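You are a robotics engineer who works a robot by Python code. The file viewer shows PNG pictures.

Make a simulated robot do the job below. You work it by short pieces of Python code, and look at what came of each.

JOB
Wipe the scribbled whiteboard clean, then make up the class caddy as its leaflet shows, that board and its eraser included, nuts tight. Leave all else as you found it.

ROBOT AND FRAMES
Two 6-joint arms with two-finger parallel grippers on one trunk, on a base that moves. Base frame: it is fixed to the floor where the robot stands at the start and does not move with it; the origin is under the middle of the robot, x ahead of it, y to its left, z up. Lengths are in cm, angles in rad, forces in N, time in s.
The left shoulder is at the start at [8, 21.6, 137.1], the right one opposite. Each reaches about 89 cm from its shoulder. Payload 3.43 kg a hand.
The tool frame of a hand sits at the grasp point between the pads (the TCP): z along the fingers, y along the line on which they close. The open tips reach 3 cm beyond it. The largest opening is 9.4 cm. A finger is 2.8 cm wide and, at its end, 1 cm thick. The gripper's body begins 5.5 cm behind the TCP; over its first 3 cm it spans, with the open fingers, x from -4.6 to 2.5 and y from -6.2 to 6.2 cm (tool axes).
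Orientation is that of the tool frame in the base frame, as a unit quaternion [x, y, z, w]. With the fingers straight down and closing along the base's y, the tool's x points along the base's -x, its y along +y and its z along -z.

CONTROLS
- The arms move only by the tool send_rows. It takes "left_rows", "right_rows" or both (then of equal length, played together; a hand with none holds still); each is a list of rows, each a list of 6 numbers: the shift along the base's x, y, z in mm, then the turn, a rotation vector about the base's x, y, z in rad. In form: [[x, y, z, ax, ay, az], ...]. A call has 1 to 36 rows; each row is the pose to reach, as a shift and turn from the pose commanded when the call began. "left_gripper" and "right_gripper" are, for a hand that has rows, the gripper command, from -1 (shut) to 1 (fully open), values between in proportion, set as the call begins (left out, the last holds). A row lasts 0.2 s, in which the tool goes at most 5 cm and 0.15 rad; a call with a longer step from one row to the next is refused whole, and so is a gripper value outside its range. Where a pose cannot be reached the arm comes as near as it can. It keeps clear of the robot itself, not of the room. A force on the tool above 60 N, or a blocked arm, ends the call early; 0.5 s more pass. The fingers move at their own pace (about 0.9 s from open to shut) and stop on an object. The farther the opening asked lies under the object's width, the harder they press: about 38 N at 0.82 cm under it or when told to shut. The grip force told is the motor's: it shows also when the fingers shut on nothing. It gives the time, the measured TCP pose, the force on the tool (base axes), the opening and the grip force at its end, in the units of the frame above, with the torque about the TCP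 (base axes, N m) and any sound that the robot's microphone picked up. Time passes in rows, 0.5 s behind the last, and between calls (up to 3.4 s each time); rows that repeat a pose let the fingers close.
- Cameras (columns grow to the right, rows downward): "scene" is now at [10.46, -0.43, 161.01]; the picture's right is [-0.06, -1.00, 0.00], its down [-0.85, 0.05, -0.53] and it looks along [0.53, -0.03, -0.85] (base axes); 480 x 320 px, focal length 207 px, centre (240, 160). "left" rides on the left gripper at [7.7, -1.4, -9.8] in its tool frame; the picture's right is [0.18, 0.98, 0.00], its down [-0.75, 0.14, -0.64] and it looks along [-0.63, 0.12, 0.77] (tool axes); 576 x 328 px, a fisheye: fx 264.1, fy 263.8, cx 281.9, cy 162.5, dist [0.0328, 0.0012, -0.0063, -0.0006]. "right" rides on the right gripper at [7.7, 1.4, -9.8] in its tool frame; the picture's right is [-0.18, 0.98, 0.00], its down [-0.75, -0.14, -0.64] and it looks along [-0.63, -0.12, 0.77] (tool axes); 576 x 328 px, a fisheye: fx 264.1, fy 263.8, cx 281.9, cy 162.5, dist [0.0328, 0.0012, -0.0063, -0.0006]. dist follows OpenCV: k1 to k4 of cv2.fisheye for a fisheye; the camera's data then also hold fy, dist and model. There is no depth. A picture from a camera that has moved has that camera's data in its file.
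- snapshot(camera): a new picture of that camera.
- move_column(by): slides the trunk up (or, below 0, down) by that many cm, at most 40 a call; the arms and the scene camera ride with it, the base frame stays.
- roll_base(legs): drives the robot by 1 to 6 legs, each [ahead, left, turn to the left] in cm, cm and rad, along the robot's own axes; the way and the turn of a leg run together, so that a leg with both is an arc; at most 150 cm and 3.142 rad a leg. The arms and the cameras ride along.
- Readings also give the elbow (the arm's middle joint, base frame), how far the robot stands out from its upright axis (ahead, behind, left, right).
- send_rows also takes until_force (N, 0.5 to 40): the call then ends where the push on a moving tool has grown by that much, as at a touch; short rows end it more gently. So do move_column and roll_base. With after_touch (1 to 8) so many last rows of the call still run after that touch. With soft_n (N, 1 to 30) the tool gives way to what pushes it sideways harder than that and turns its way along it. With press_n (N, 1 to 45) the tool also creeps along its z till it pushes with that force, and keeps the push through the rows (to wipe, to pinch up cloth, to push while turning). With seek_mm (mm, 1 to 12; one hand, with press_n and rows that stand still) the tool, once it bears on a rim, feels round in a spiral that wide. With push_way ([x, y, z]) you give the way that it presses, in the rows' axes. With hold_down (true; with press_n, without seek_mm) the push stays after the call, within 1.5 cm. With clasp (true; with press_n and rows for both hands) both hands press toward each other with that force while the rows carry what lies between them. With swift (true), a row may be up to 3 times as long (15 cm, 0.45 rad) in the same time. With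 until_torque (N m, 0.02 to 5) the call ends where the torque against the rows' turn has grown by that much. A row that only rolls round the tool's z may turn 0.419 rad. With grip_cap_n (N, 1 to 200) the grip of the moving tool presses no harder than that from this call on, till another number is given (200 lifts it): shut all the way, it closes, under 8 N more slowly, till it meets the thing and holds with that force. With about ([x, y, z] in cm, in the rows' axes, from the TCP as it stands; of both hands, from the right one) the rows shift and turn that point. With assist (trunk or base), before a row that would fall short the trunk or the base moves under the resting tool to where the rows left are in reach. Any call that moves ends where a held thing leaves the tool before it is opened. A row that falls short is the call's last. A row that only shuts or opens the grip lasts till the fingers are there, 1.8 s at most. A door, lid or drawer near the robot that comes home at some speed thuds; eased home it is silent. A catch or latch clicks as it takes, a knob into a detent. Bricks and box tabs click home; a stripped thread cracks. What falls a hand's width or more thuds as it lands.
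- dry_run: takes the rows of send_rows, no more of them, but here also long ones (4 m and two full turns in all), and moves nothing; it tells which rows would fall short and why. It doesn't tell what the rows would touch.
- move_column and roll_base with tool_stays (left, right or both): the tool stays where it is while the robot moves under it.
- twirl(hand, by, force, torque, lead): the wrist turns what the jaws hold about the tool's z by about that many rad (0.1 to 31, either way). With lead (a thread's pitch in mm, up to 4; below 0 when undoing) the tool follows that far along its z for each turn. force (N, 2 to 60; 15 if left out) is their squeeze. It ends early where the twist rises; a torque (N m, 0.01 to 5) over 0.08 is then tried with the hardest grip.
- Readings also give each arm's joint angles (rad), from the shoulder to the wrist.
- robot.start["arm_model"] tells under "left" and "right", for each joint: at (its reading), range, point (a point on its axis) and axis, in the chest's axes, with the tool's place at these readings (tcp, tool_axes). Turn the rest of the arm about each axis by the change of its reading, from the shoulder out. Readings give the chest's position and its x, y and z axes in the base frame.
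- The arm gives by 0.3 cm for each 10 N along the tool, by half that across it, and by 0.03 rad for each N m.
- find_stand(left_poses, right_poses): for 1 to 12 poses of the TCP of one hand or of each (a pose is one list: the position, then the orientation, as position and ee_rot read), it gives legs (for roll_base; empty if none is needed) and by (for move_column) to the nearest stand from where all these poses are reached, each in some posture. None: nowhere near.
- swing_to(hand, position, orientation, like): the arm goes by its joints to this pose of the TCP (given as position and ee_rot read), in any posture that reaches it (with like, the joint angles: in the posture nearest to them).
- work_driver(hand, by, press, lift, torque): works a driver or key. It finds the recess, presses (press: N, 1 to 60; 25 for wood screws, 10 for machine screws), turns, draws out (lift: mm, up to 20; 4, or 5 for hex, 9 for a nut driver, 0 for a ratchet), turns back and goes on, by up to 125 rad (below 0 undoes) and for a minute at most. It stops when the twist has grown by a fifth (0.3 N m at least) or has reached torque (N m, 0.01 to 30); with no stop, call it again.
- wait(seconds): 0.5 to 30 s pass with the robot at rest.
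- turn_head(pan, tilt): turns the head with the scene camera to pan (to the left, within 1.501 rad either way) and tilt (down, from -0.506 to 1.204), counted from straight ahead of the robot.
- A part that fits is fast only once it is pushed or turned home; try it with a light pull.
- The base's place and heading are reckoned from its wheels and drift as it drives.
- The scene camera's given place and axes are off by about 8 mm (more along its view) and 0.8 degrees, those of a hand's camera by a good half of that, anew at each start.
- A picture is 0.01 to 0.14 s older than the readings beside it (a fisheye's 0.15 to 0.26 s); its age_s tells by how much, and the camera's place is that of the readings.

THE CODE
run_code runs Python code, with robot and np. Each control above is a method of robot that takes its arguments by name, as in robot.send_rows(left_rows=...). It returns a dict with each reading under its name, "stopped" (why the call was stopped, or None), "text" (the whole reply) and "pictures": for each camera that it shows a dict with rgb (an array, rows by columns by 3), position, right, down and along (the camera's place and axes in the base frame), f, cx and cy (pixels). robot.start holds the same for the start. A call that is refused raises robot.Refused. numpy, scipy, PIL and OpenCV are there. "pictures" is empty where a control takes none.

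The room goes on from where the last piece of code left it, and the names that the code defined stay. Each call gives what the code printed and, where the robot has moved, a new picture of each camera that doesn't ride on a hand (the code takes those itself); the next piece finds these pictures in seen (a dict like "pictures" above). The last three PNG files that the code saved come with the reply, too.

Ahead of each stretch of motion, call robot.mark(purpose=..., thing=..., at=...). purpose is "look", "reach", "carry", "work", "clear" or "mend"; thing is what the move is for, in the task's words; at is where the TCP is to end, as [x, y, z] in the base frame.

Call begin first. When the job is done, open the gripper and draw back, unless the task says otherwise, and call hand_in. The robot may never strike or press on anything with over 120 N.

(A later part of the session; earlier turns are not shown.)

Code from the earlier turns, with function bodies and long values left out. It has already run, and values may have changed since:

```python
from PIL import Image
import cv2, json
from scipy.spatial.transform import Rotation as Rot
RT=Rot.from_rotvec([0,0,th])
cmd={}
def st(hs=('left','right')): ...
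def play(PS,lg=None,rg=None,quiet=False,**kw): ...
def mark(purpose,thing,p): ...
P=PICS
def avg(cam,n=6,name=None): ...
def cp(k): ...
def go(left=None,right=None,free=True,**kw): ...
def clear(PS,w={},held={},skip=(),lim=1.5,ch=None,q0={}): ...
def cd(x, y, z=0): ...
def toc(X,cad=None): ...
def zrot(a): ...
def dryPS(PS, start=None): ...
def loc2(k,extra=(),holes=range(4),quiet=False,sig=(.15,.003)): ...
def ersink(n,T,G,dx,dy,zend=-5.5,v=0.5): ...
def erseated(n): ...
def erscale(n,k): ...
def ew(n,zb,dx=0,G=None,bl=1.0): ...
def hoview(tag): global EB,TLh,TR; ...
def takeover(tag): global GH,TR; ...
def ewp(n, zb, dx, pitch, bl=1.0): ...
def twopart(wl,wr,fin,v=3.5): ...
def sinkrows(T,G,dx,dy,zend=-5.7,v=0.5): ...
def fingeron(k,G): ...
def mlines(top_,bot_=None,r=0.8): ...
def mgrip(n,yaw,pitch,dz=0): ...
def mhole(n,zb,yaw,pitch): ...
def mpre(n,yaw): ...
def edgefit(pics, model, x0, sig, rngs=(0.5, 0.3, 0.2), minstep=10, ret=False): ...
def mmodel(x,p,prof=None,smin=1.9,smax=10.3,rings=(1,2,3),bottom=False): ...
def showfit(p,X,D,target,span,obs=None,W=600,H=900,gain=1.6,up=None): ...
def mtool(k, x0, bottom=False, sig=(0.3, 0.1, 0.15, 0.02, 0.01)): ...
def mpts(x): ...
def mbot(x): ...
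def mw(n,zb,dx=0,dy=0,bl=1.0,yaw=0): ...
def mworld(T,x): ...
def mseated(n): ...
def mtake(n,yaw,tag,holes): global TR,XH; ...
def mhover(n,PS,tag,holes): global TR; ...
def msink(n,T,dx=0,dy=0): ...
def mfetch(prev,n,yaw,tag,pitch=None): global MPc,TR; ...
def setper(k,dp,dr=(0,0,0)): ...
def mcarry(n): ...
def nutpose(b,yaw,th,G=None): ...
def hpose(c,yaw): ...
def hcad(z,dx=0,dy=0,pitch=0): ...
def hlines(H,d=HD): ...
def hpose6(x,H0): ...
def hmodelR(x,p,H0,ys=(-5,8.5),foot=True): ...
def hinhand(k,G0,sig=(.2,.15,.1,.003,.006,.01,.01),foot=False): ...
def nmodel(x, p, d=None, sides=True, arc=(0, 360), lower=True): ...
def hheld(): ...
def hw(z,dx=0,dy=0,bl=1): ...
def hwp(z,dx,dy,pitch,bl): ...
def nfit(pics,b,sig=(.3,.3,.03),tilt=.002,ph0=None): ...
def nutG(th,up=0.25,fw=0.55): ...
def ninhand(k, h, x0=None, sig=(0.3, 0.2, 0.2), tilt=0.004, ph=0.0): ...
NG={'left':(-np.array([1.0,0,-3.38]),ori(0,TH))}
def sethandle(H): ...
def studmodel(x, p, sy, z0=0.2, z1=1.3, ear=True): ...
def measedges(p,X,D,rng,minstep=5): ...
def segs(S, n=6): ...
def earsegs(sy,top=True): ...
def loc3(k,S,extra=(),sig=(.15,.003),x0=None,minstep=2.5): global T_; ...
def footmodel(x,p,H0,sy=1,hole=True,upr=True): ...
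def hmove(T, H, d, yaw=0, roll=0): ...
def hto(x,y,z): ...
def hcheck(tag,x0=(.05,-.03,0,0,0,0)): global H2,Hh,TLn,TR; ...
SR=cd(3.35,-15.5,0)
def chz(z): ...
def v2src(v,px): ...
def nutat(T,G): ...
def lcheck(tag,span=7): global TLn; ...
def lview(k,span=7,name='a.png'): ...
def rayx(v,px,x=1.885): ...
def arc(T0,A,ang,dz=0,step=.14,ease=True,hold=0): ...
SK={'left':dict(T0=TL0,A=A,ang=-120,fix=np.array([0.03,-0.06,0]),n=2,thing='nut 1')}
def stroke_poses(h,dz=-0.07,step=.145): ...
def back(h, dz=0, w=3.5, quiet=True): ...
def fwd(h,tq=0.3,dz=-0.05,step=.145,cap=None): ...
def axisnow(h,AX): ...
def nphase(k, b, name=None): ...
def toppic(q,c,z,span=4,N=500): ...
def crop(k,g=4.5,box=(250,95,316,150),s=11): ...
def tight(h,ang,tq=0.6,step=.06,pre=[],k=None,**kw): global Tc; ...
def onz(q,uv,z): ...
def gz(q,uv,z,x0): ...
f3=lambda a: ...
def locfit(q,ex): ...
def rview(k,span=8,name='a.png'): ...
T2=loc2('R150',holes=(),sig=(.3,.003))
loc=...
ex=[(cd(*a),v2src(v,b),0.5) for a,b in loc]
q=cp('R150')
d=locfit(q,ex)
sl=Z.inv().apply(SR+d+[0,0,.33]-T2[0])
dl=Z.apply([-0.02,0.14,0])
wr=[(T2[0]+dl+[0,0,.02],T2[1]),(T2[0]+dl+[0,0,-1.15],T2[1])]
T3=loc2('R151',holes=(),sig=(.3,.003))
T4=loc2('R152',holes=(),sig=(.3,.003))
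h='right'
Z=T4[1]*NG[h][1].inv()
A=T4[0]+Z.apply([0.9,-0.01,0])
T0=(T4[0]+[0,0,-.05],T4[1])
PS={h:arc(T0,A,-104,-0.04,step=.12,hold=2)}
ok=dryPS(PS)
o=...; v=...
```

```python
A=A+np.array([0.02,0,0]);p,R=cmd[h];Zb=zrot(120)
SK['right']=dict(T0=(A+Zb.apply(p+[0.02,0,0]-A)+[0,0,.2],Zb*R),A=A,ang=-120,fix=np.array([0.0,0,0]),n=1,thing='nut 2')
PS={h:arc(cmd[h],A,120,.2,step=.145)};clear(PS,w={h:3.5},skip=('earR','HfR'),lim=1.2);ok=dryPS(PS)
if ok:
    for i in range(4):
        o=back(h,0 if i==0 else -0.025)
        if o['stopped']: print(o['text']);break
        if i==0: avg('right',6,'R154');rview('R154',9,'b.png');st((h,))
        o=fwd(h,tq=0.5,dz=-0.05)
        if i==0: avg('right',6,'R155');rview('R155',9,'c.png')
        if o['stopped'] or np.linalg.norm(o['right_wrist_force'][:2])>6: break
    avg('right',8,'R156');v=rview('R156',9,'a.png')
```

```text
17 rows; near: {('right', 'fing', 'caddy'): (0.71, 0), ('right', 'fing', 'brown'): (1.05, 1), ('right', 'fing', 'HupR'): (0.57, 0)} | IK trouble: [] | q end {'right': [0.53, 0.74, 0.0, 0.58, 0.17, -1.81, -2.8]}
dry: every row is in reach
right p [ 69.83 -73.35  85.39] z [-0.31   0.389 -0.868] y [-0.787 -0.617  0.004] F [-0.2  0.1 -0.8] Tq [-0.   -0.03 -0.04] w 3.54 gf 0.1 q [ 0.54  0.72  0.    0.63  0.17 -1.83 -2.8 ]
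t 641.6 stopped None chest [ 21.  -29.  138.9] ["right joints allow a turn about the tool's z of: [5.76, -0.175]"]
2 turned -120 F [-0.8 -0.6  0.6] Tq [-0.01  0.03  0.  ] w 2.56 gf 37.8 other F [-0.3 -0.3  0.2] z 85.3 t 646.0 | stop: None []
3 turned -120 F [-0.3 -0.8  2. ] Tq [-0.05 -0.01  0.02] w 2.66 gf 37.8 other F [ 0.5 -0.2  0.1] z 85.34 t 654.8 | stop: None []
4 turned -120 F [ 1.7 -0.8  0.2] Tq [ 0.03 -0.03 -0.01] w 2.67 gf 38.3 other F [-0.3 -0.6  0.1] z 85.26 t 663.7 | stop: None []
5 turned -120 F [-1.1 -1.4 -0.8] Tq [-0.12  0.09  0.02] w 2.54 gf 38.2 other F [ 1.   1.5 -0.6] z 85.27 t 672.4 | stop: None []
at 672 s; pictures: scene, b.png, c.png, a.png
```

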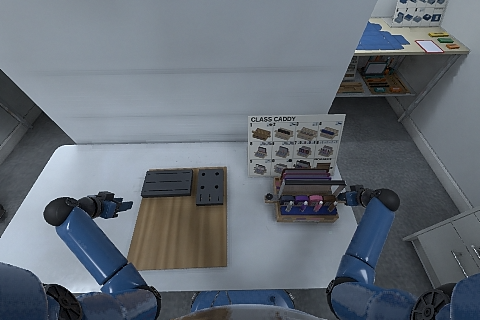

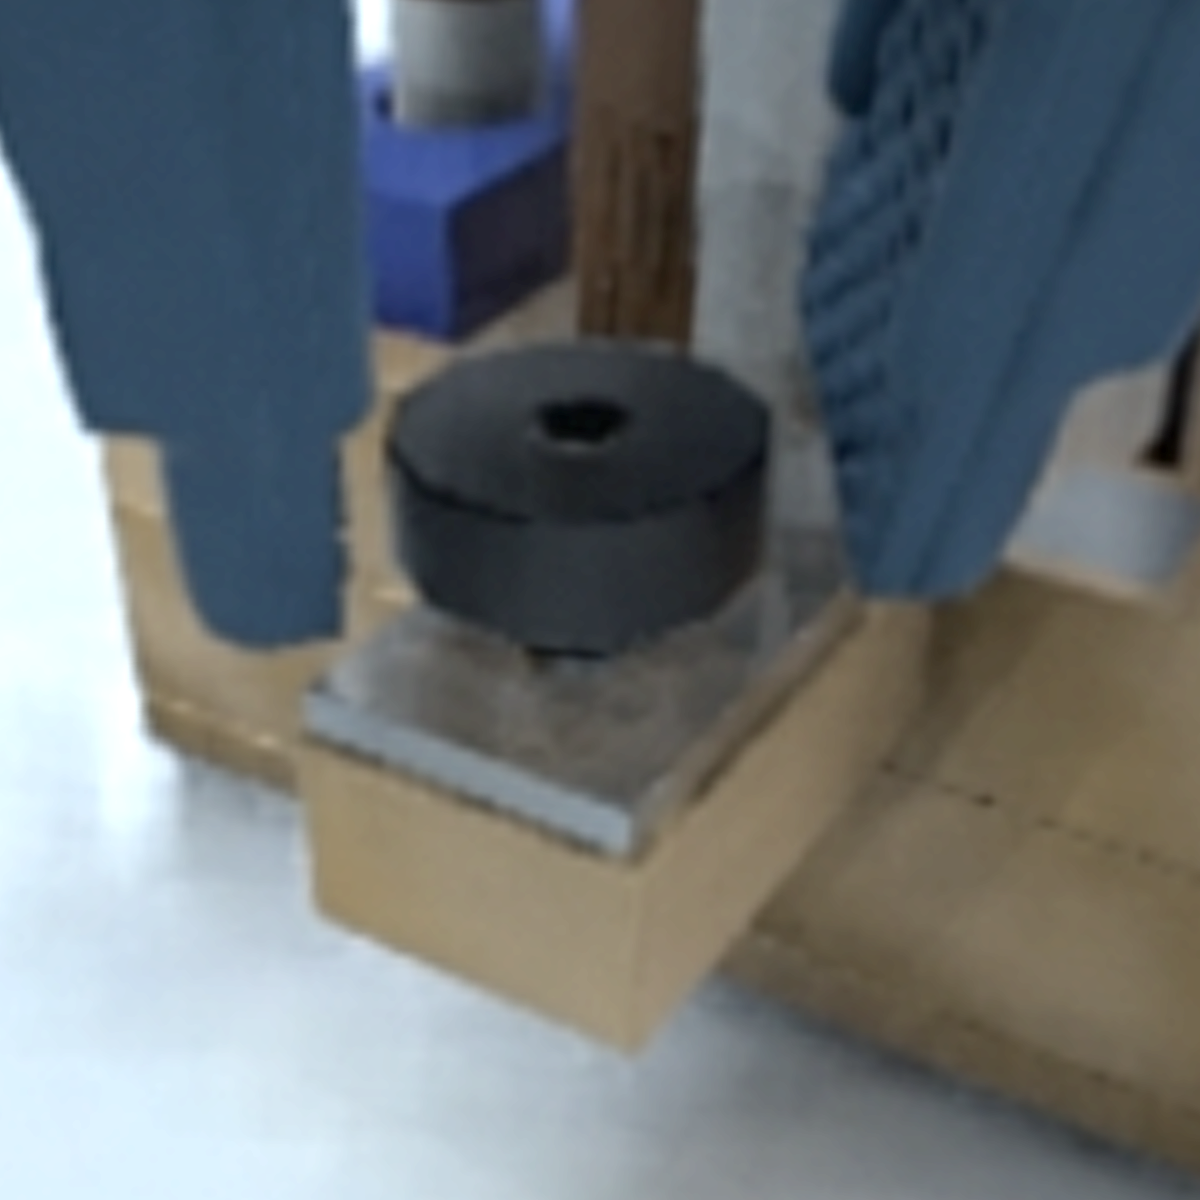

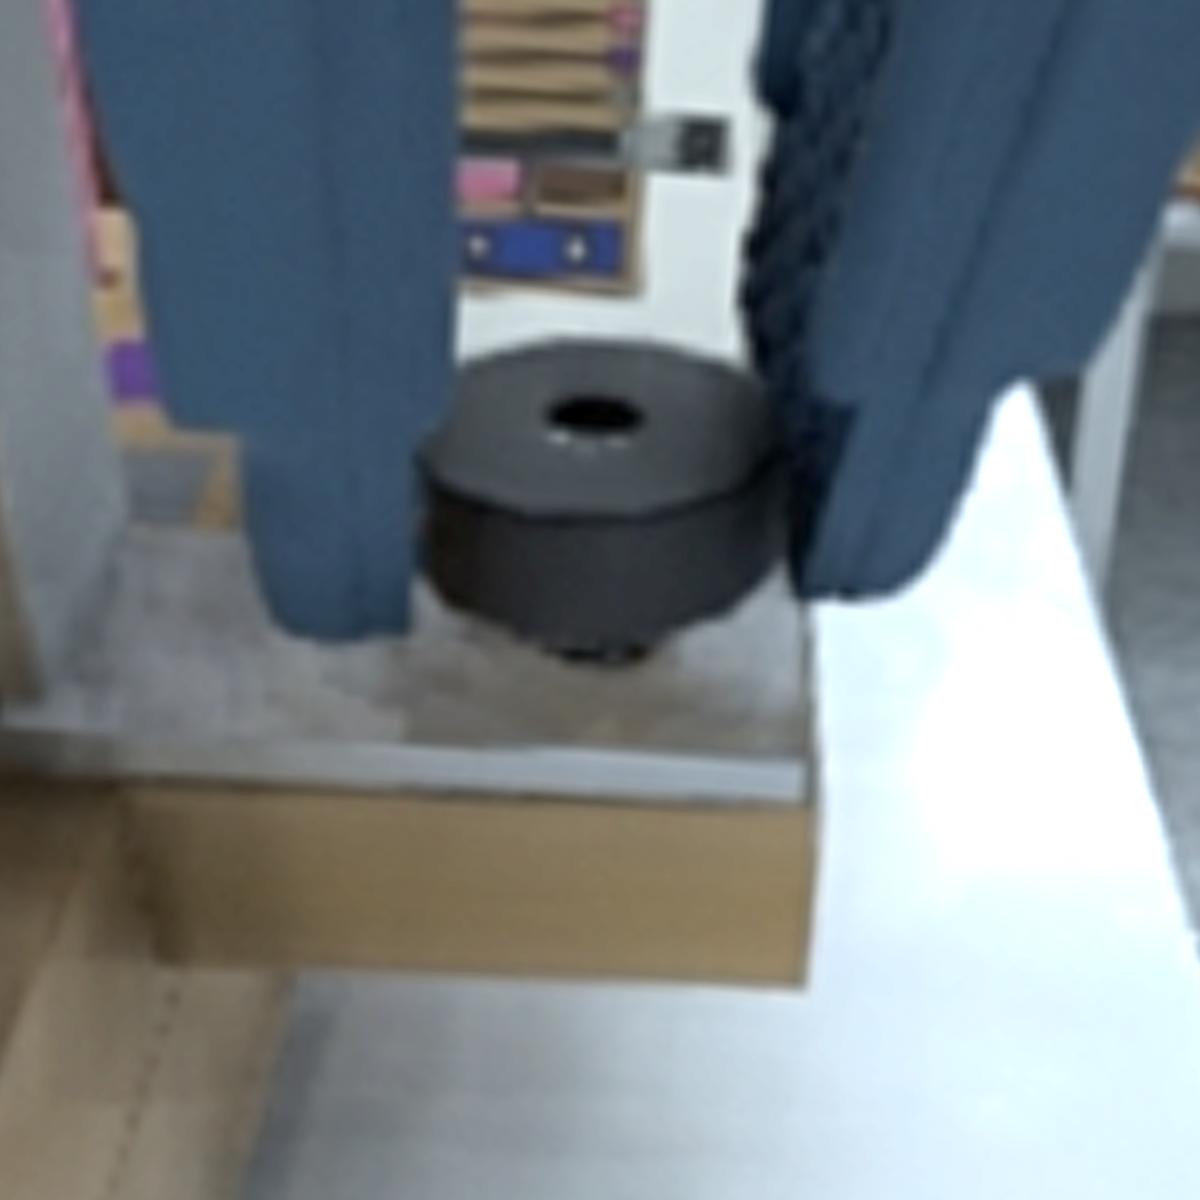

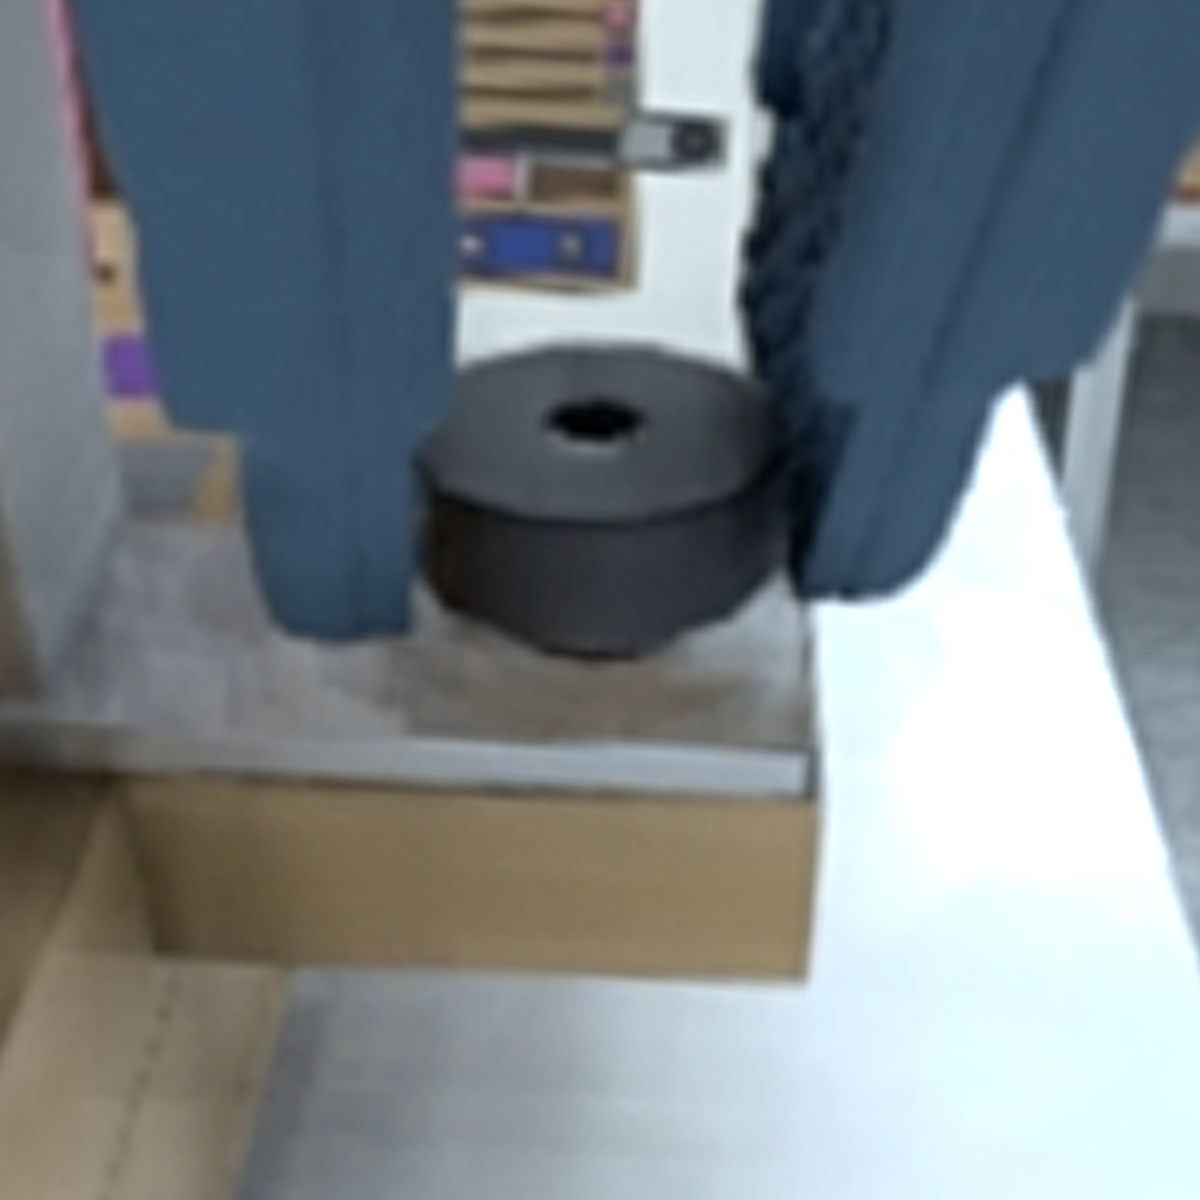

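```python
s=SK[h];dd=np.array([-0.09,-0.07,0])
def back(h,dz=0,w=3.5,quiet=True):
    s=SK[h];s['T0']=(s['T0'][0]+[0,0,dz],s['T0'][1]);p,R=cmd[h];ang=np.degrees((s['T0'][1]*R.inv()).as_rotvec()[2]);ps=arc((p,R),s['A'],ang,0,step=.145);n=len(ps)
    dp=s['T0'][0]-ps[-1][0];dr=(s['T0'][1]*ps[-1][1].inv()).as_rotvec()
    ps=[(a+dp*(i+1)/n,Rot.from_rotvec(dr*(i+1)/n)*b) for i,(a,b) in enumerate(ps)]
    mark('work',s['thing'],ps[-1][0]);return play({h:[cmd[h]]+ps},quiet=quiet,**{h[0]+'g':w})
s['A']=s['A']+dd;s['T0']=(s['T0'][0]+dd,s['T0'][1]);s['fix']=-dd+[0,-0.02,0]
for i in range(7):
    o=back(h,-0.025)
    if o['stopped']: print(o['text']);break
    if i==0: avg('right',6,'R157');rview('R157',9,'b.png')
    o=fwd(h,tq=0.5,dz=-0.045)
    if o['stopped'] or np.linalg.norm(o['right_wrist_force'][:2])>6 or o['right_torque'][2]>0.13: break
avg('right',8,'R158');v=rview('R158',9,'a.png')
```

```text
6 turned -120 F [-2.  -2.1  0.4] Tq [-0.08 -0.   -0.04] w 2.67 gf 38.2 other F [ 0.1 -0.2  0.6] z 85.2 t 681.7 | stop: None []
7 turned -120 F [2.8 0.3 0. ] Tq [0.07 0.01 0.02] w 2.65 gf 38.0 other F [-0.1  0.5  0.3] z 85.32 t 691.0 | stop: None []
8 turned -120 F [-1.4 -1.  -0.2] Tq [-0.04 -0.03 -0.01] w 2.57 gf 38.6 other F [ 0.1 -0.4  0. ] z 85.18 t 700.3 | stop: None []
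9 turned -120 F [-0.  -2.3 -0.3] Tq [ 0.01  0.06 -0.04] w 2.68 gf 38.4 other F [ 0.4  0.5 -0.9] z 85.22 t 709.2 | stop: None []
10 turned -120 F [ 0.5 -0.5  1.5] Tq [0.03 0.04 0.03] w 2.61 gf 37.8 other F [-0.5  0.4 -0.3] z 85.16 t 717.6 | stop: None []
11 turned -120 F [ 1.1 -4.4  0.6] Tq [ 0.16  0.15 -0.03] w 2.59 gf 37.7 other F [ 0.8 -0.3 -1. ] z 85.0 t 726.3 | stop: None []
12 turned -120 F [ 2.7 -2.4 -0.5] Tq [0.04 0.05 0.  ] w 2.65 gf 38.0 other F [-0.  -0.4 -0.2] z 84.93 t 735.3 | stop: None []
at 735 s; pictures: scene, b.png, a.png
```

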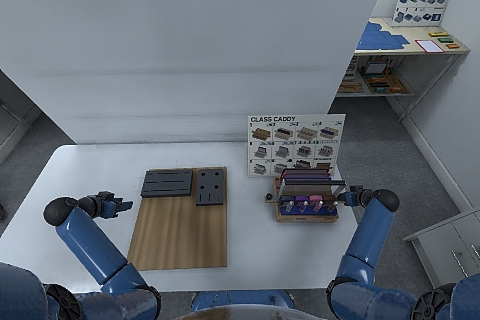

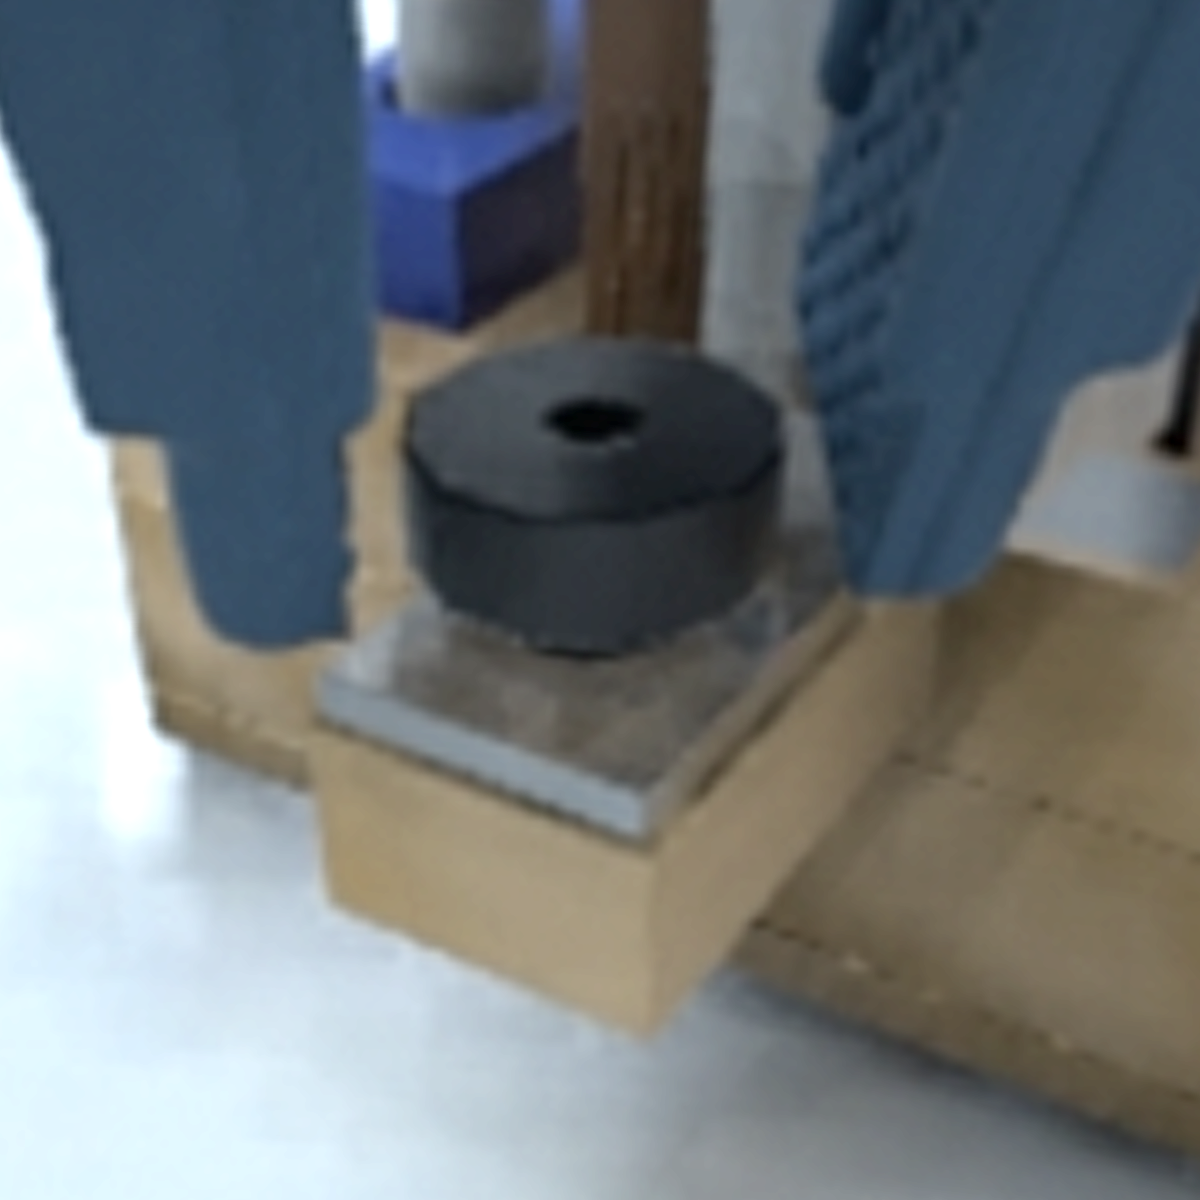

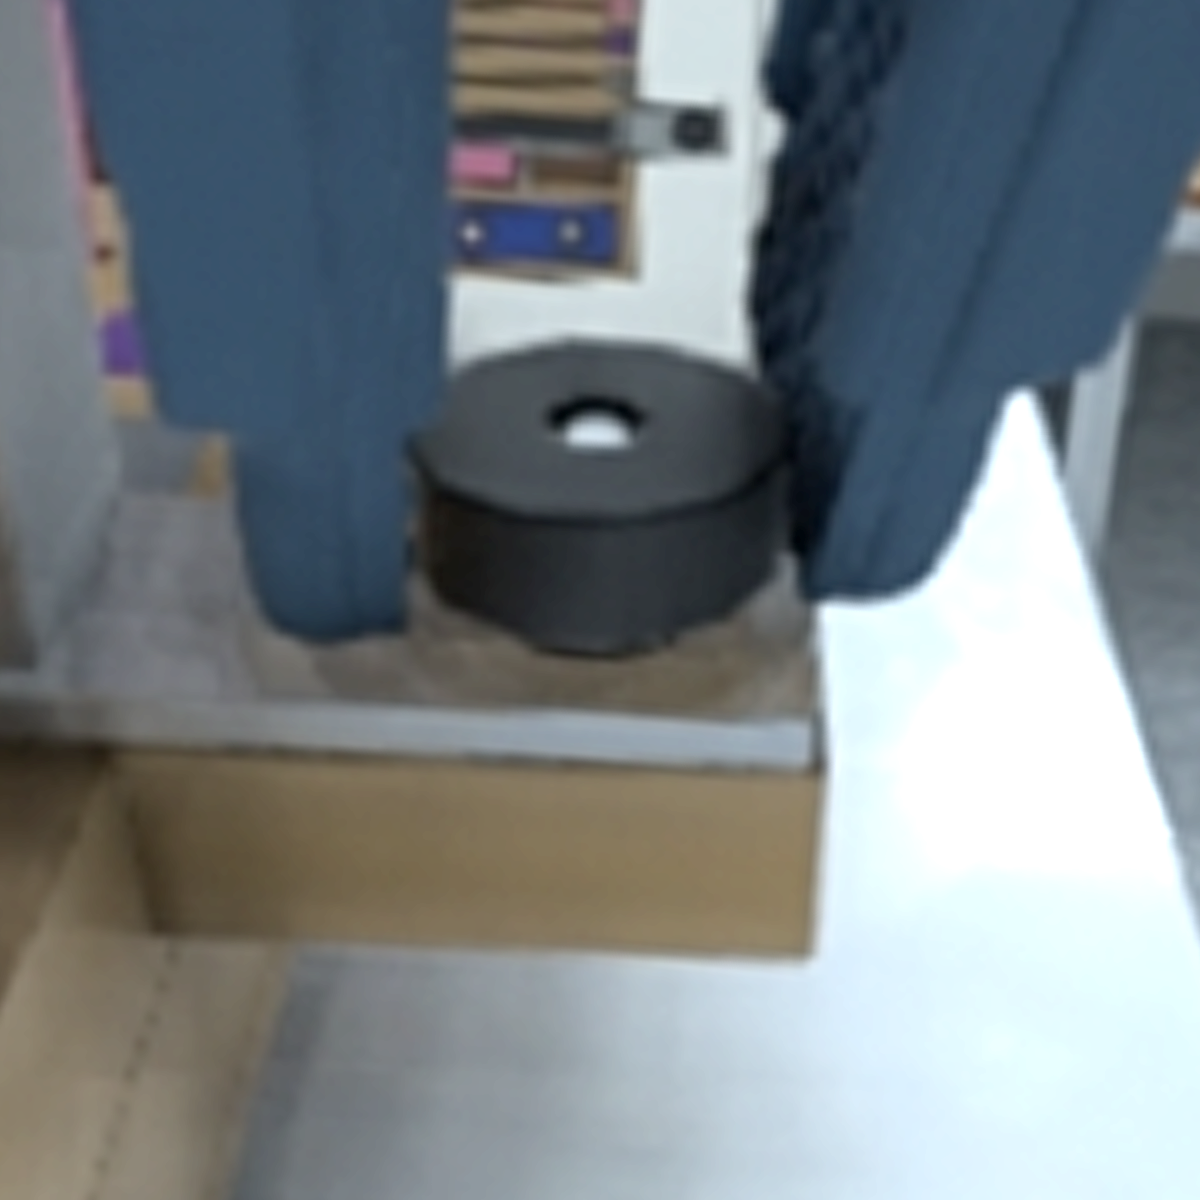

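```python
s['fix']=s['fix']+[0.03,-0.04,0]
for i in range(3):
    o=back(h,0.08 if i==0 else 0)
    if o['stopped']: print(o['text']);break
    o=fwd(h,tq=0.7,dz=-0.035,step=.12)
    F=RT.inv().apply(o['right_wrist_force']);ta=o['right_torque'][2]-0.009*F[1];print('T axis',round(ta,2))
    if o['stopped'] or np.linalg.norm(F[:2])>6 or ta>0.12: break
avg('right',8,'R159');v=rview('R159',9,'a.png')
```

```text
13 turned -120 F [ 1.2 -1.4  0. ] Tq [0.06 0.01 0.01] w 2.61 gf 37.7 other F [ 0.1  0.1 -0.9] z 85.15 t 745.3 | stop: None []
T axis 0.02
14 turned -120 F [ 0.7 -2.9  1.2] Tq [-0.04 -0.01  0.08] w 2.61 gf 37.8 other F [ 0.4 -0.  -0.3] z 85.16 t 756.6 | stop: None []
T axis 0.11
15 turned -120 F [ 1.1 -2.3  0. ] Tq [-0.1  -0.09  0.17] w 2.62 gf 37.5 other F [-0.  -0.3 -0.3] z 85.15 t 767.7 | stop: None []
T axis 0.19
at 768 s; pictures: scene, a.png
```

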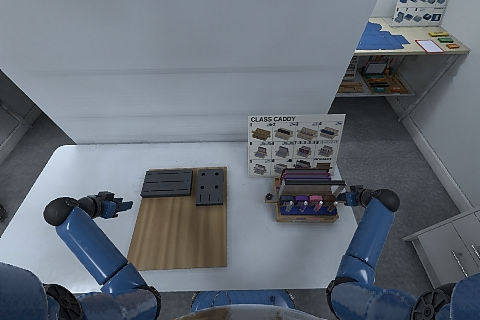

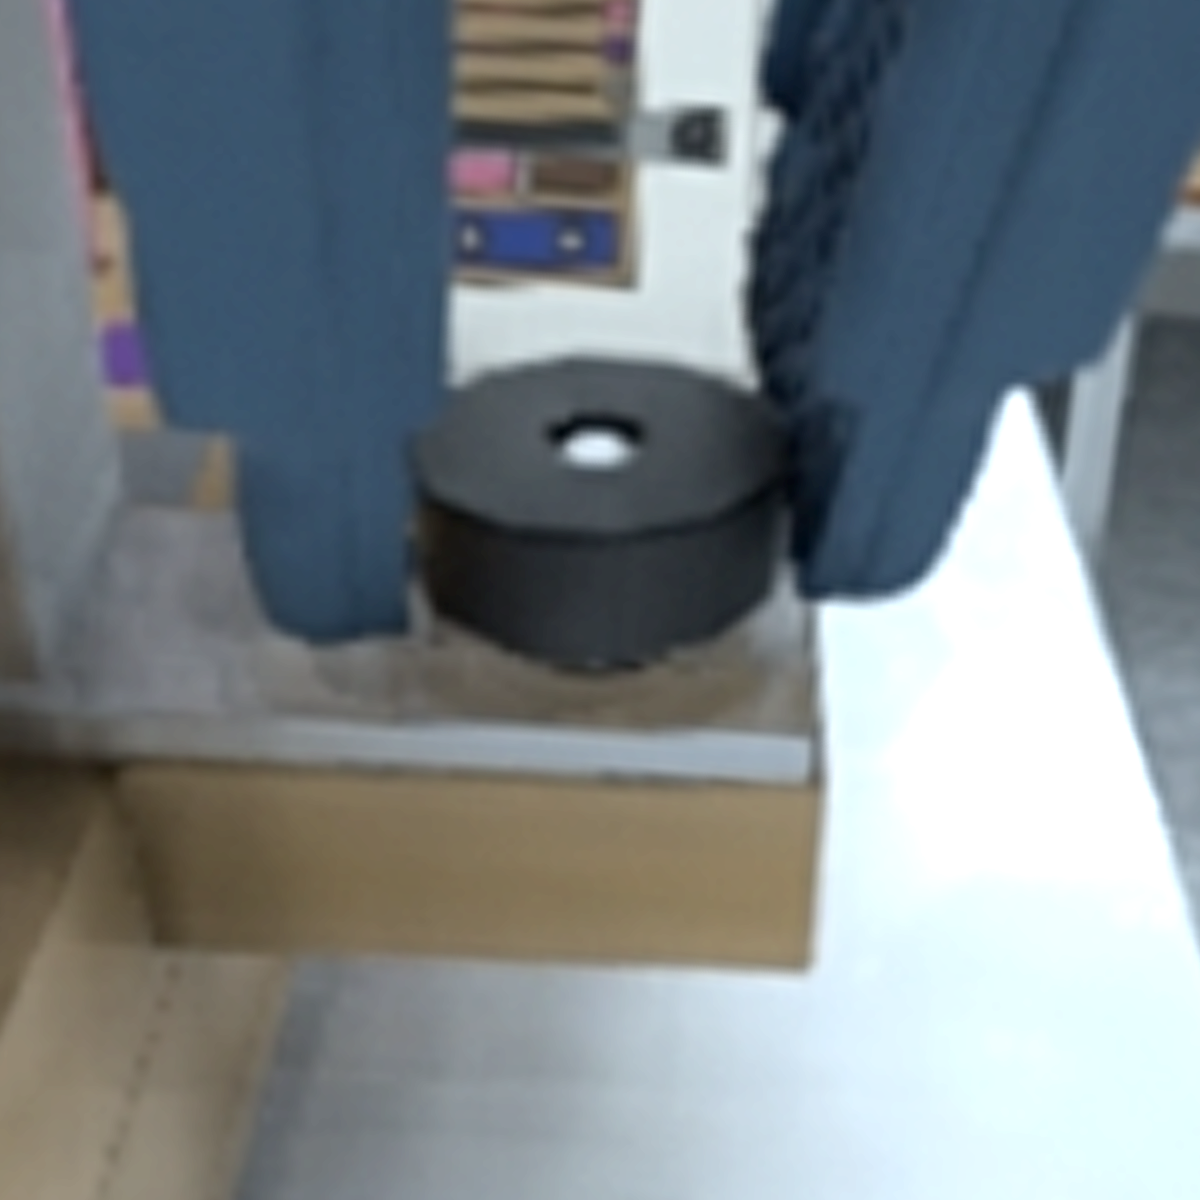

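```python
avg('right',30,'R159')
def cropr(k,g=3,box=(242,92,308,147),s=11): return crop(k,g,box,s)
Image.fromarray(np.vstack([np.hstack([cropr('R155'),cropr('R156')]),np.hstack([cropr('R158'),cropr('R159')])])).save('b.png')
def shift(k0,k1,box):
    a=P[k0]['rgb'].astype(np.float32).mean(2);b=P[k1]['rgb'].astype(np.float32).mean(2);x0,y0,x1,y1=box;ys,xs=np.mgrid[y0:y1,x0:x1].astype(np.float32)
    f=lambda d:(cv2.remap(cv2.GaussianBlur(b,(0,0),.7),xs+np.float32(d[0]),ys+np.float32(d[1]),cv2.INTER_CUBIC)-cv2.GaussianBlur(a,(0,0),.7)[y0:y1,x0:x1]).ravel()
    best=min(((np.mean(f((dx,dy))**2),dx,dy) for dx in np.arange(-2,2.1,.125) for dy in np.arange(-6,6.1,.125)));return np.array(best[1:])
vv=rview('R159',9,'a.png')
print([v2src(vv,p).round(1) for p in ((600,440),(600,520),(810,790),(810,965),(400,770),(600,360))])
for k in ('R155','R156','R158'):
    n=shift('R159',k,(258,116,292,143));e=shift('R159',k,(243,62,300,92));print(k,'nut',n,'ear',e,'rel',n-e)
```

```text
[array([273.2, 126. ]), array([272.4, 115.7]), array([242. ,  82.9]), array([240.3,  60.4]), array([296.1,  81.3]), array([274. , 136.3])]
R155 nut [0.875 1.75 ] ear [-0.125 -2.625] rel [1.    4.375]
R156 nut [0.875 1.125] ear [ 0.5  -1.75] rel [0.375 2.875]
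R158 nut [0.25 2.  ] ear [-0.125  1.875] rel [0.375 0.125]
at 768 s; pictures: b.png, a.png
```

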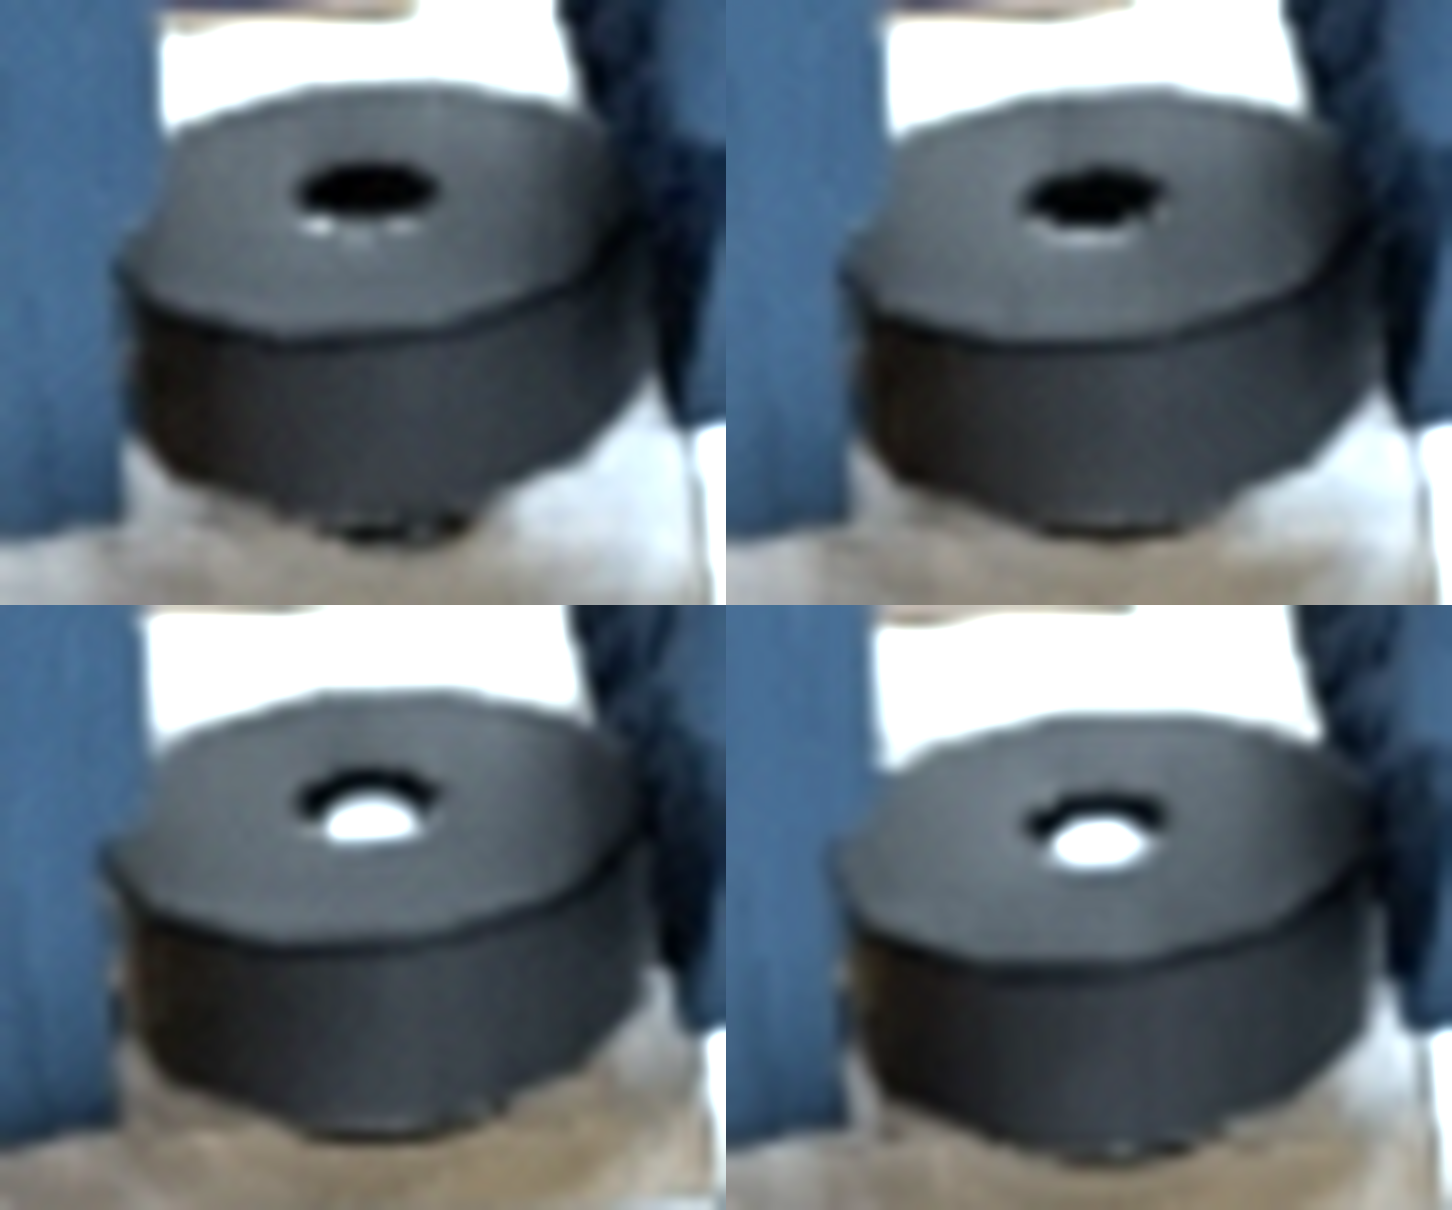

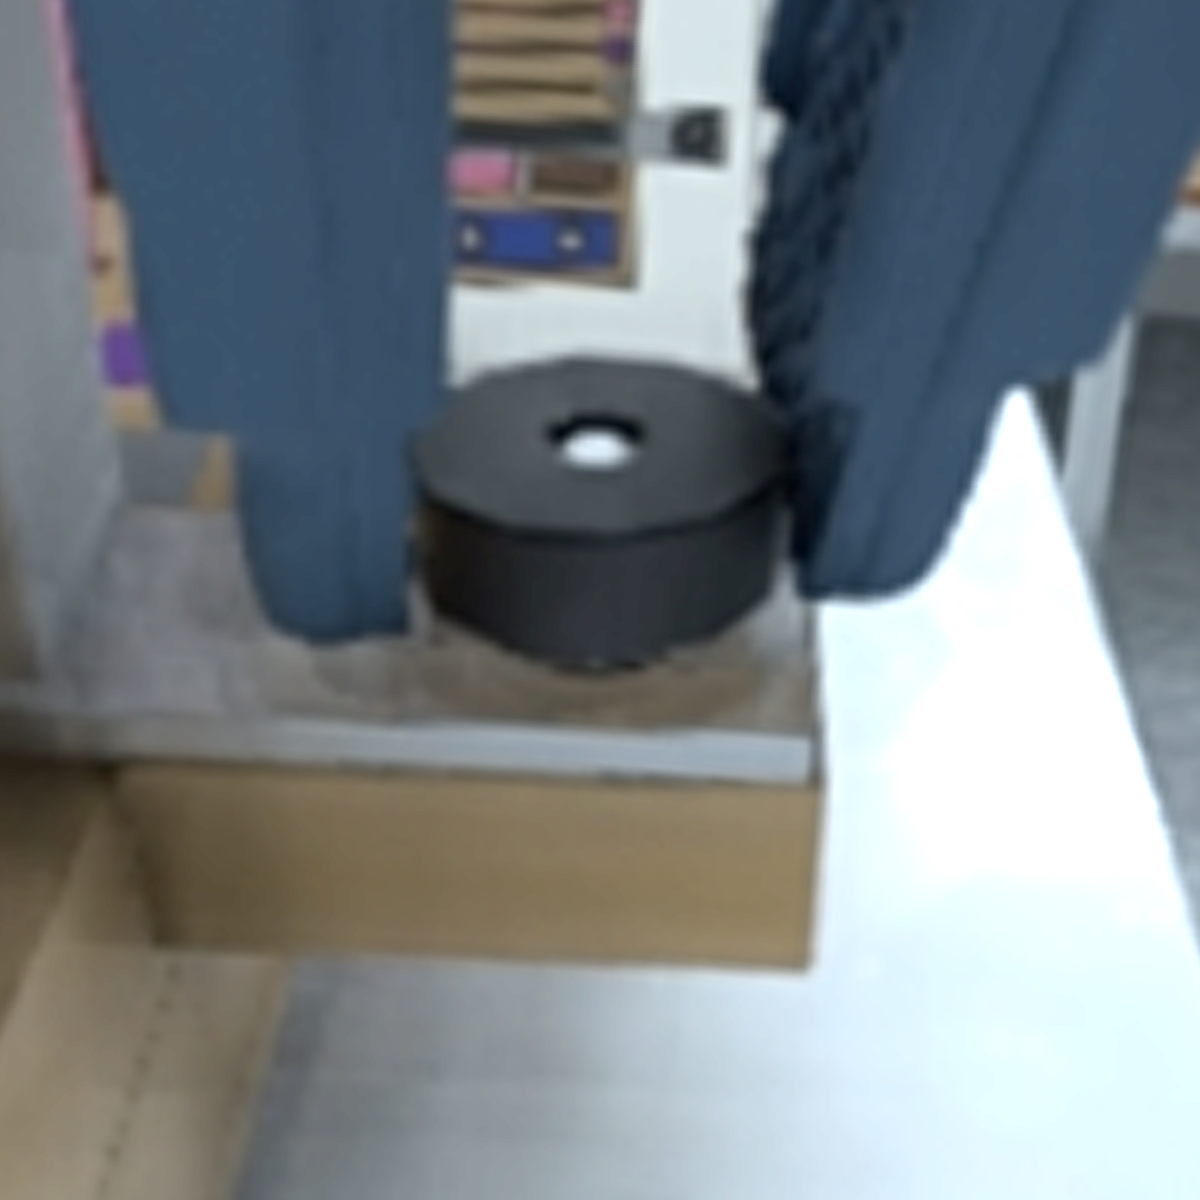

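```python
p,R=cmd[h];A2=p+(R*NG[h][1].inv()).apply([0.9,-0.01,0])+[0.02,-0.05,0]
ps=arc((p+[0.02,-0.05,0],R),A2,52,0,step=.145);mark('work','nut 2',ps[-1][0])
o=play({h:[cmd[h]]+ps},rg=3.5,quiet=True);avg('right',12,'R160');rview('R160',9,'a.png')
s['A']=A2;Tc=cmd[h];keys=[]
for i in range(2):
    k='R161'+'abc'[i];o=tight(h,-8,tq=0.8,step=.04,pre=[Tc] if i==0 else [],k=k,**({'rg':0} if i==0 else {}));keys.append(k)
cs=[cropr(k,3) for k in ['R159','R160']+keys]
Image.fromarray(np.vstack([np.hstack(cs[:2]),np.hstack(cs[2:])])).save('b.png')
```

```text
F [-0.9  1.8  0.1] T axis 0.27 w 2.68 other [-0.2  0.8 -0.6] [0.01 0.01 0.03] None []
F [-3.6  1.5  0.1] T axis 0.13 w 2.62 other [-0.4 -0.2  0. ] [ 0.01 -0.04 -0.05] None []
at 774 s; pictures: scene, a.png, b.png
```

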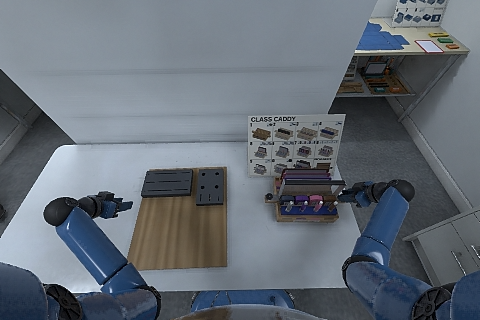

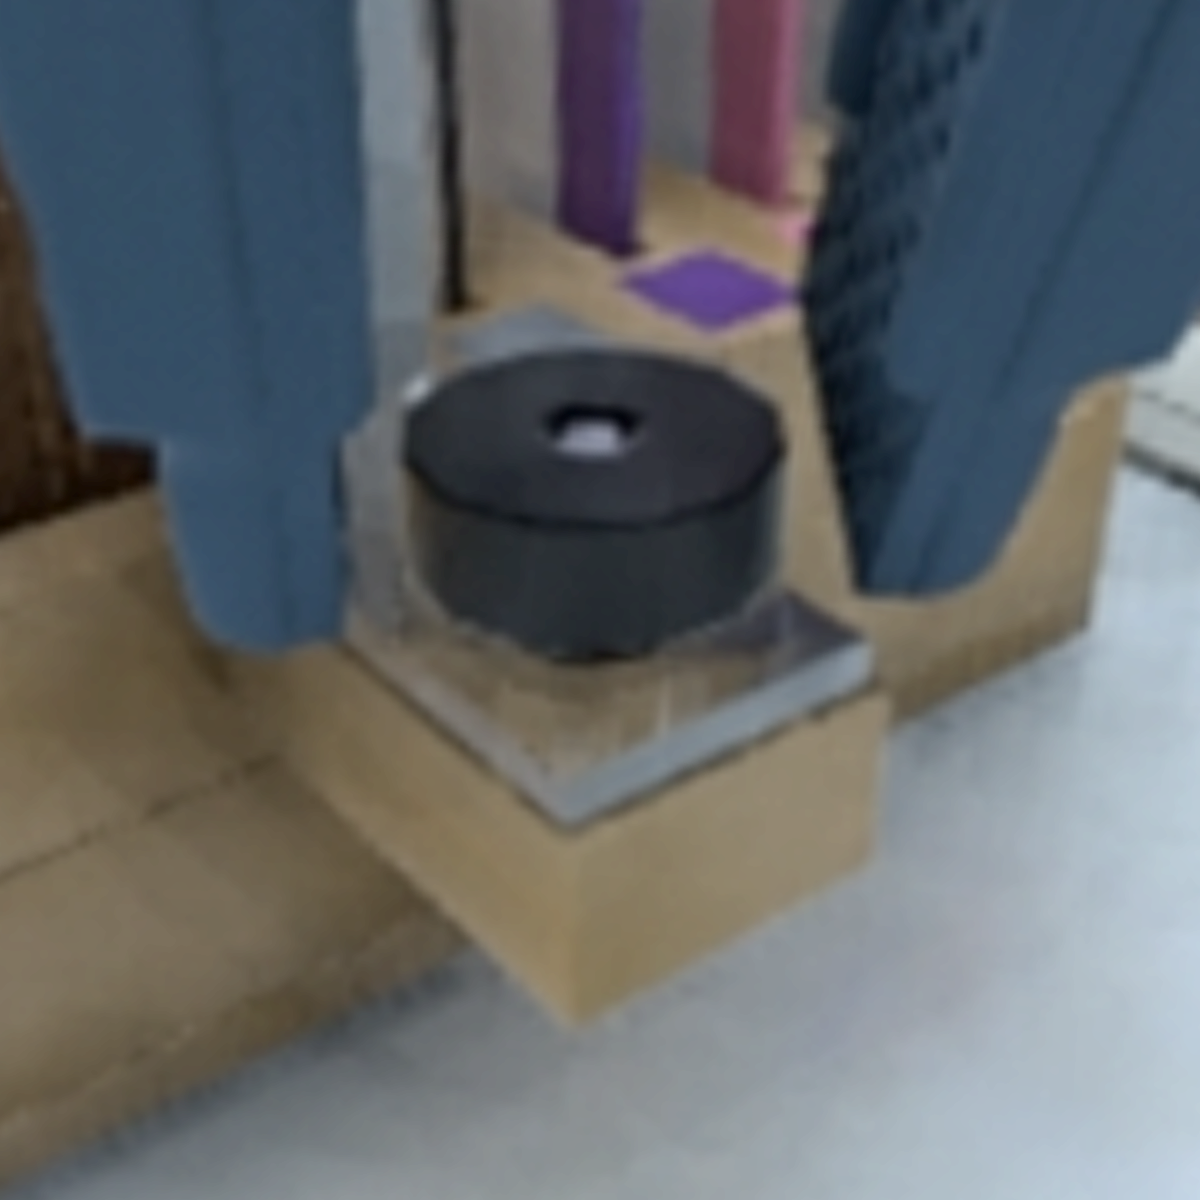

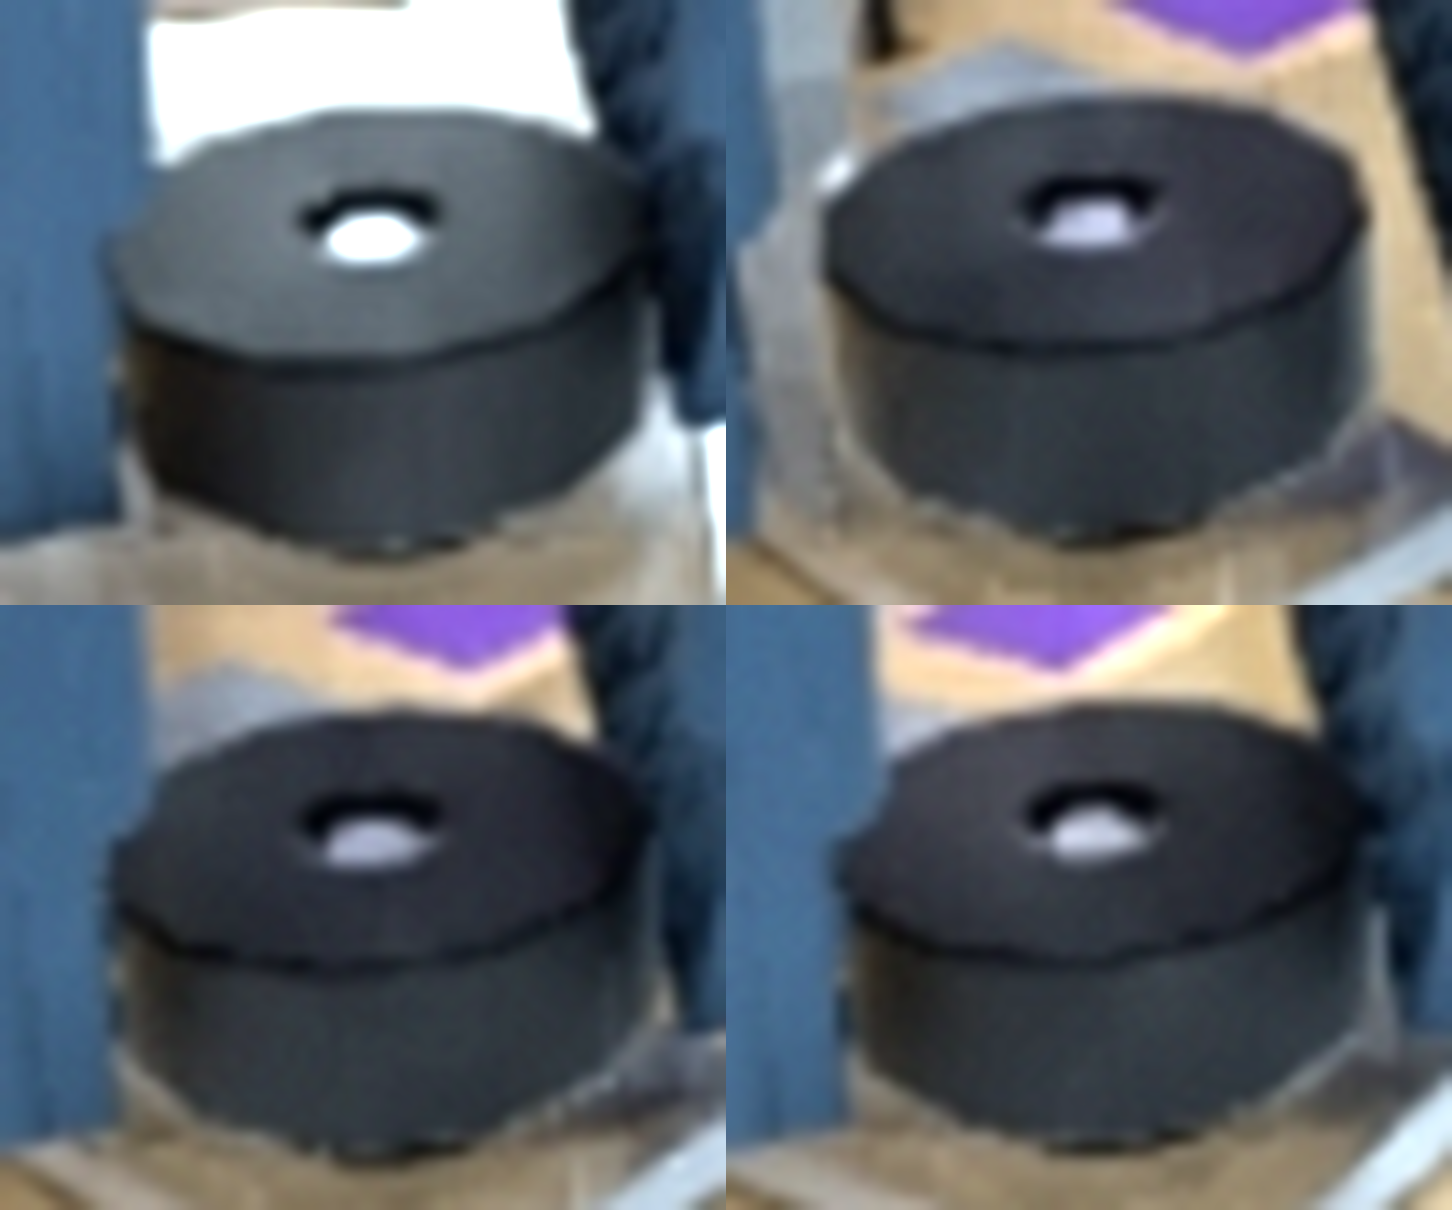

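```python
dd=np.array([-0.07,0.03,-0.03]);s['A']=s['A']+dd;Tc=(Tc[0]+dd,Tc[1]);keys=[]
for i,a in enumerate((-12,-6)):
    k='R162'+'abc'[i];o=tight(h,a,tq=0.8,step=.03,k=k);keys.append(k)
cs=[cropr(k,3.5) for k in ['R161a','R161b']+keys]
Image.fromarray(np.vstack([np.hstack(cs[:2]),np.hstack(cs[2:])])).save('b.png')
```

```text
F [ 2.  -1.1 -0.2] T axis 0.39 w 2.57 other [-0.7  0.2  0. ] [-0.02 -0.06 -0.01] None []
F [ 1.5 -1.6  0.6] T axis 0.5 w 2.65 other [-0.5  0.4  0.6] [-0.04 -0.01  0.  ] None []
at 777 s; pictures: scene, b.png
```

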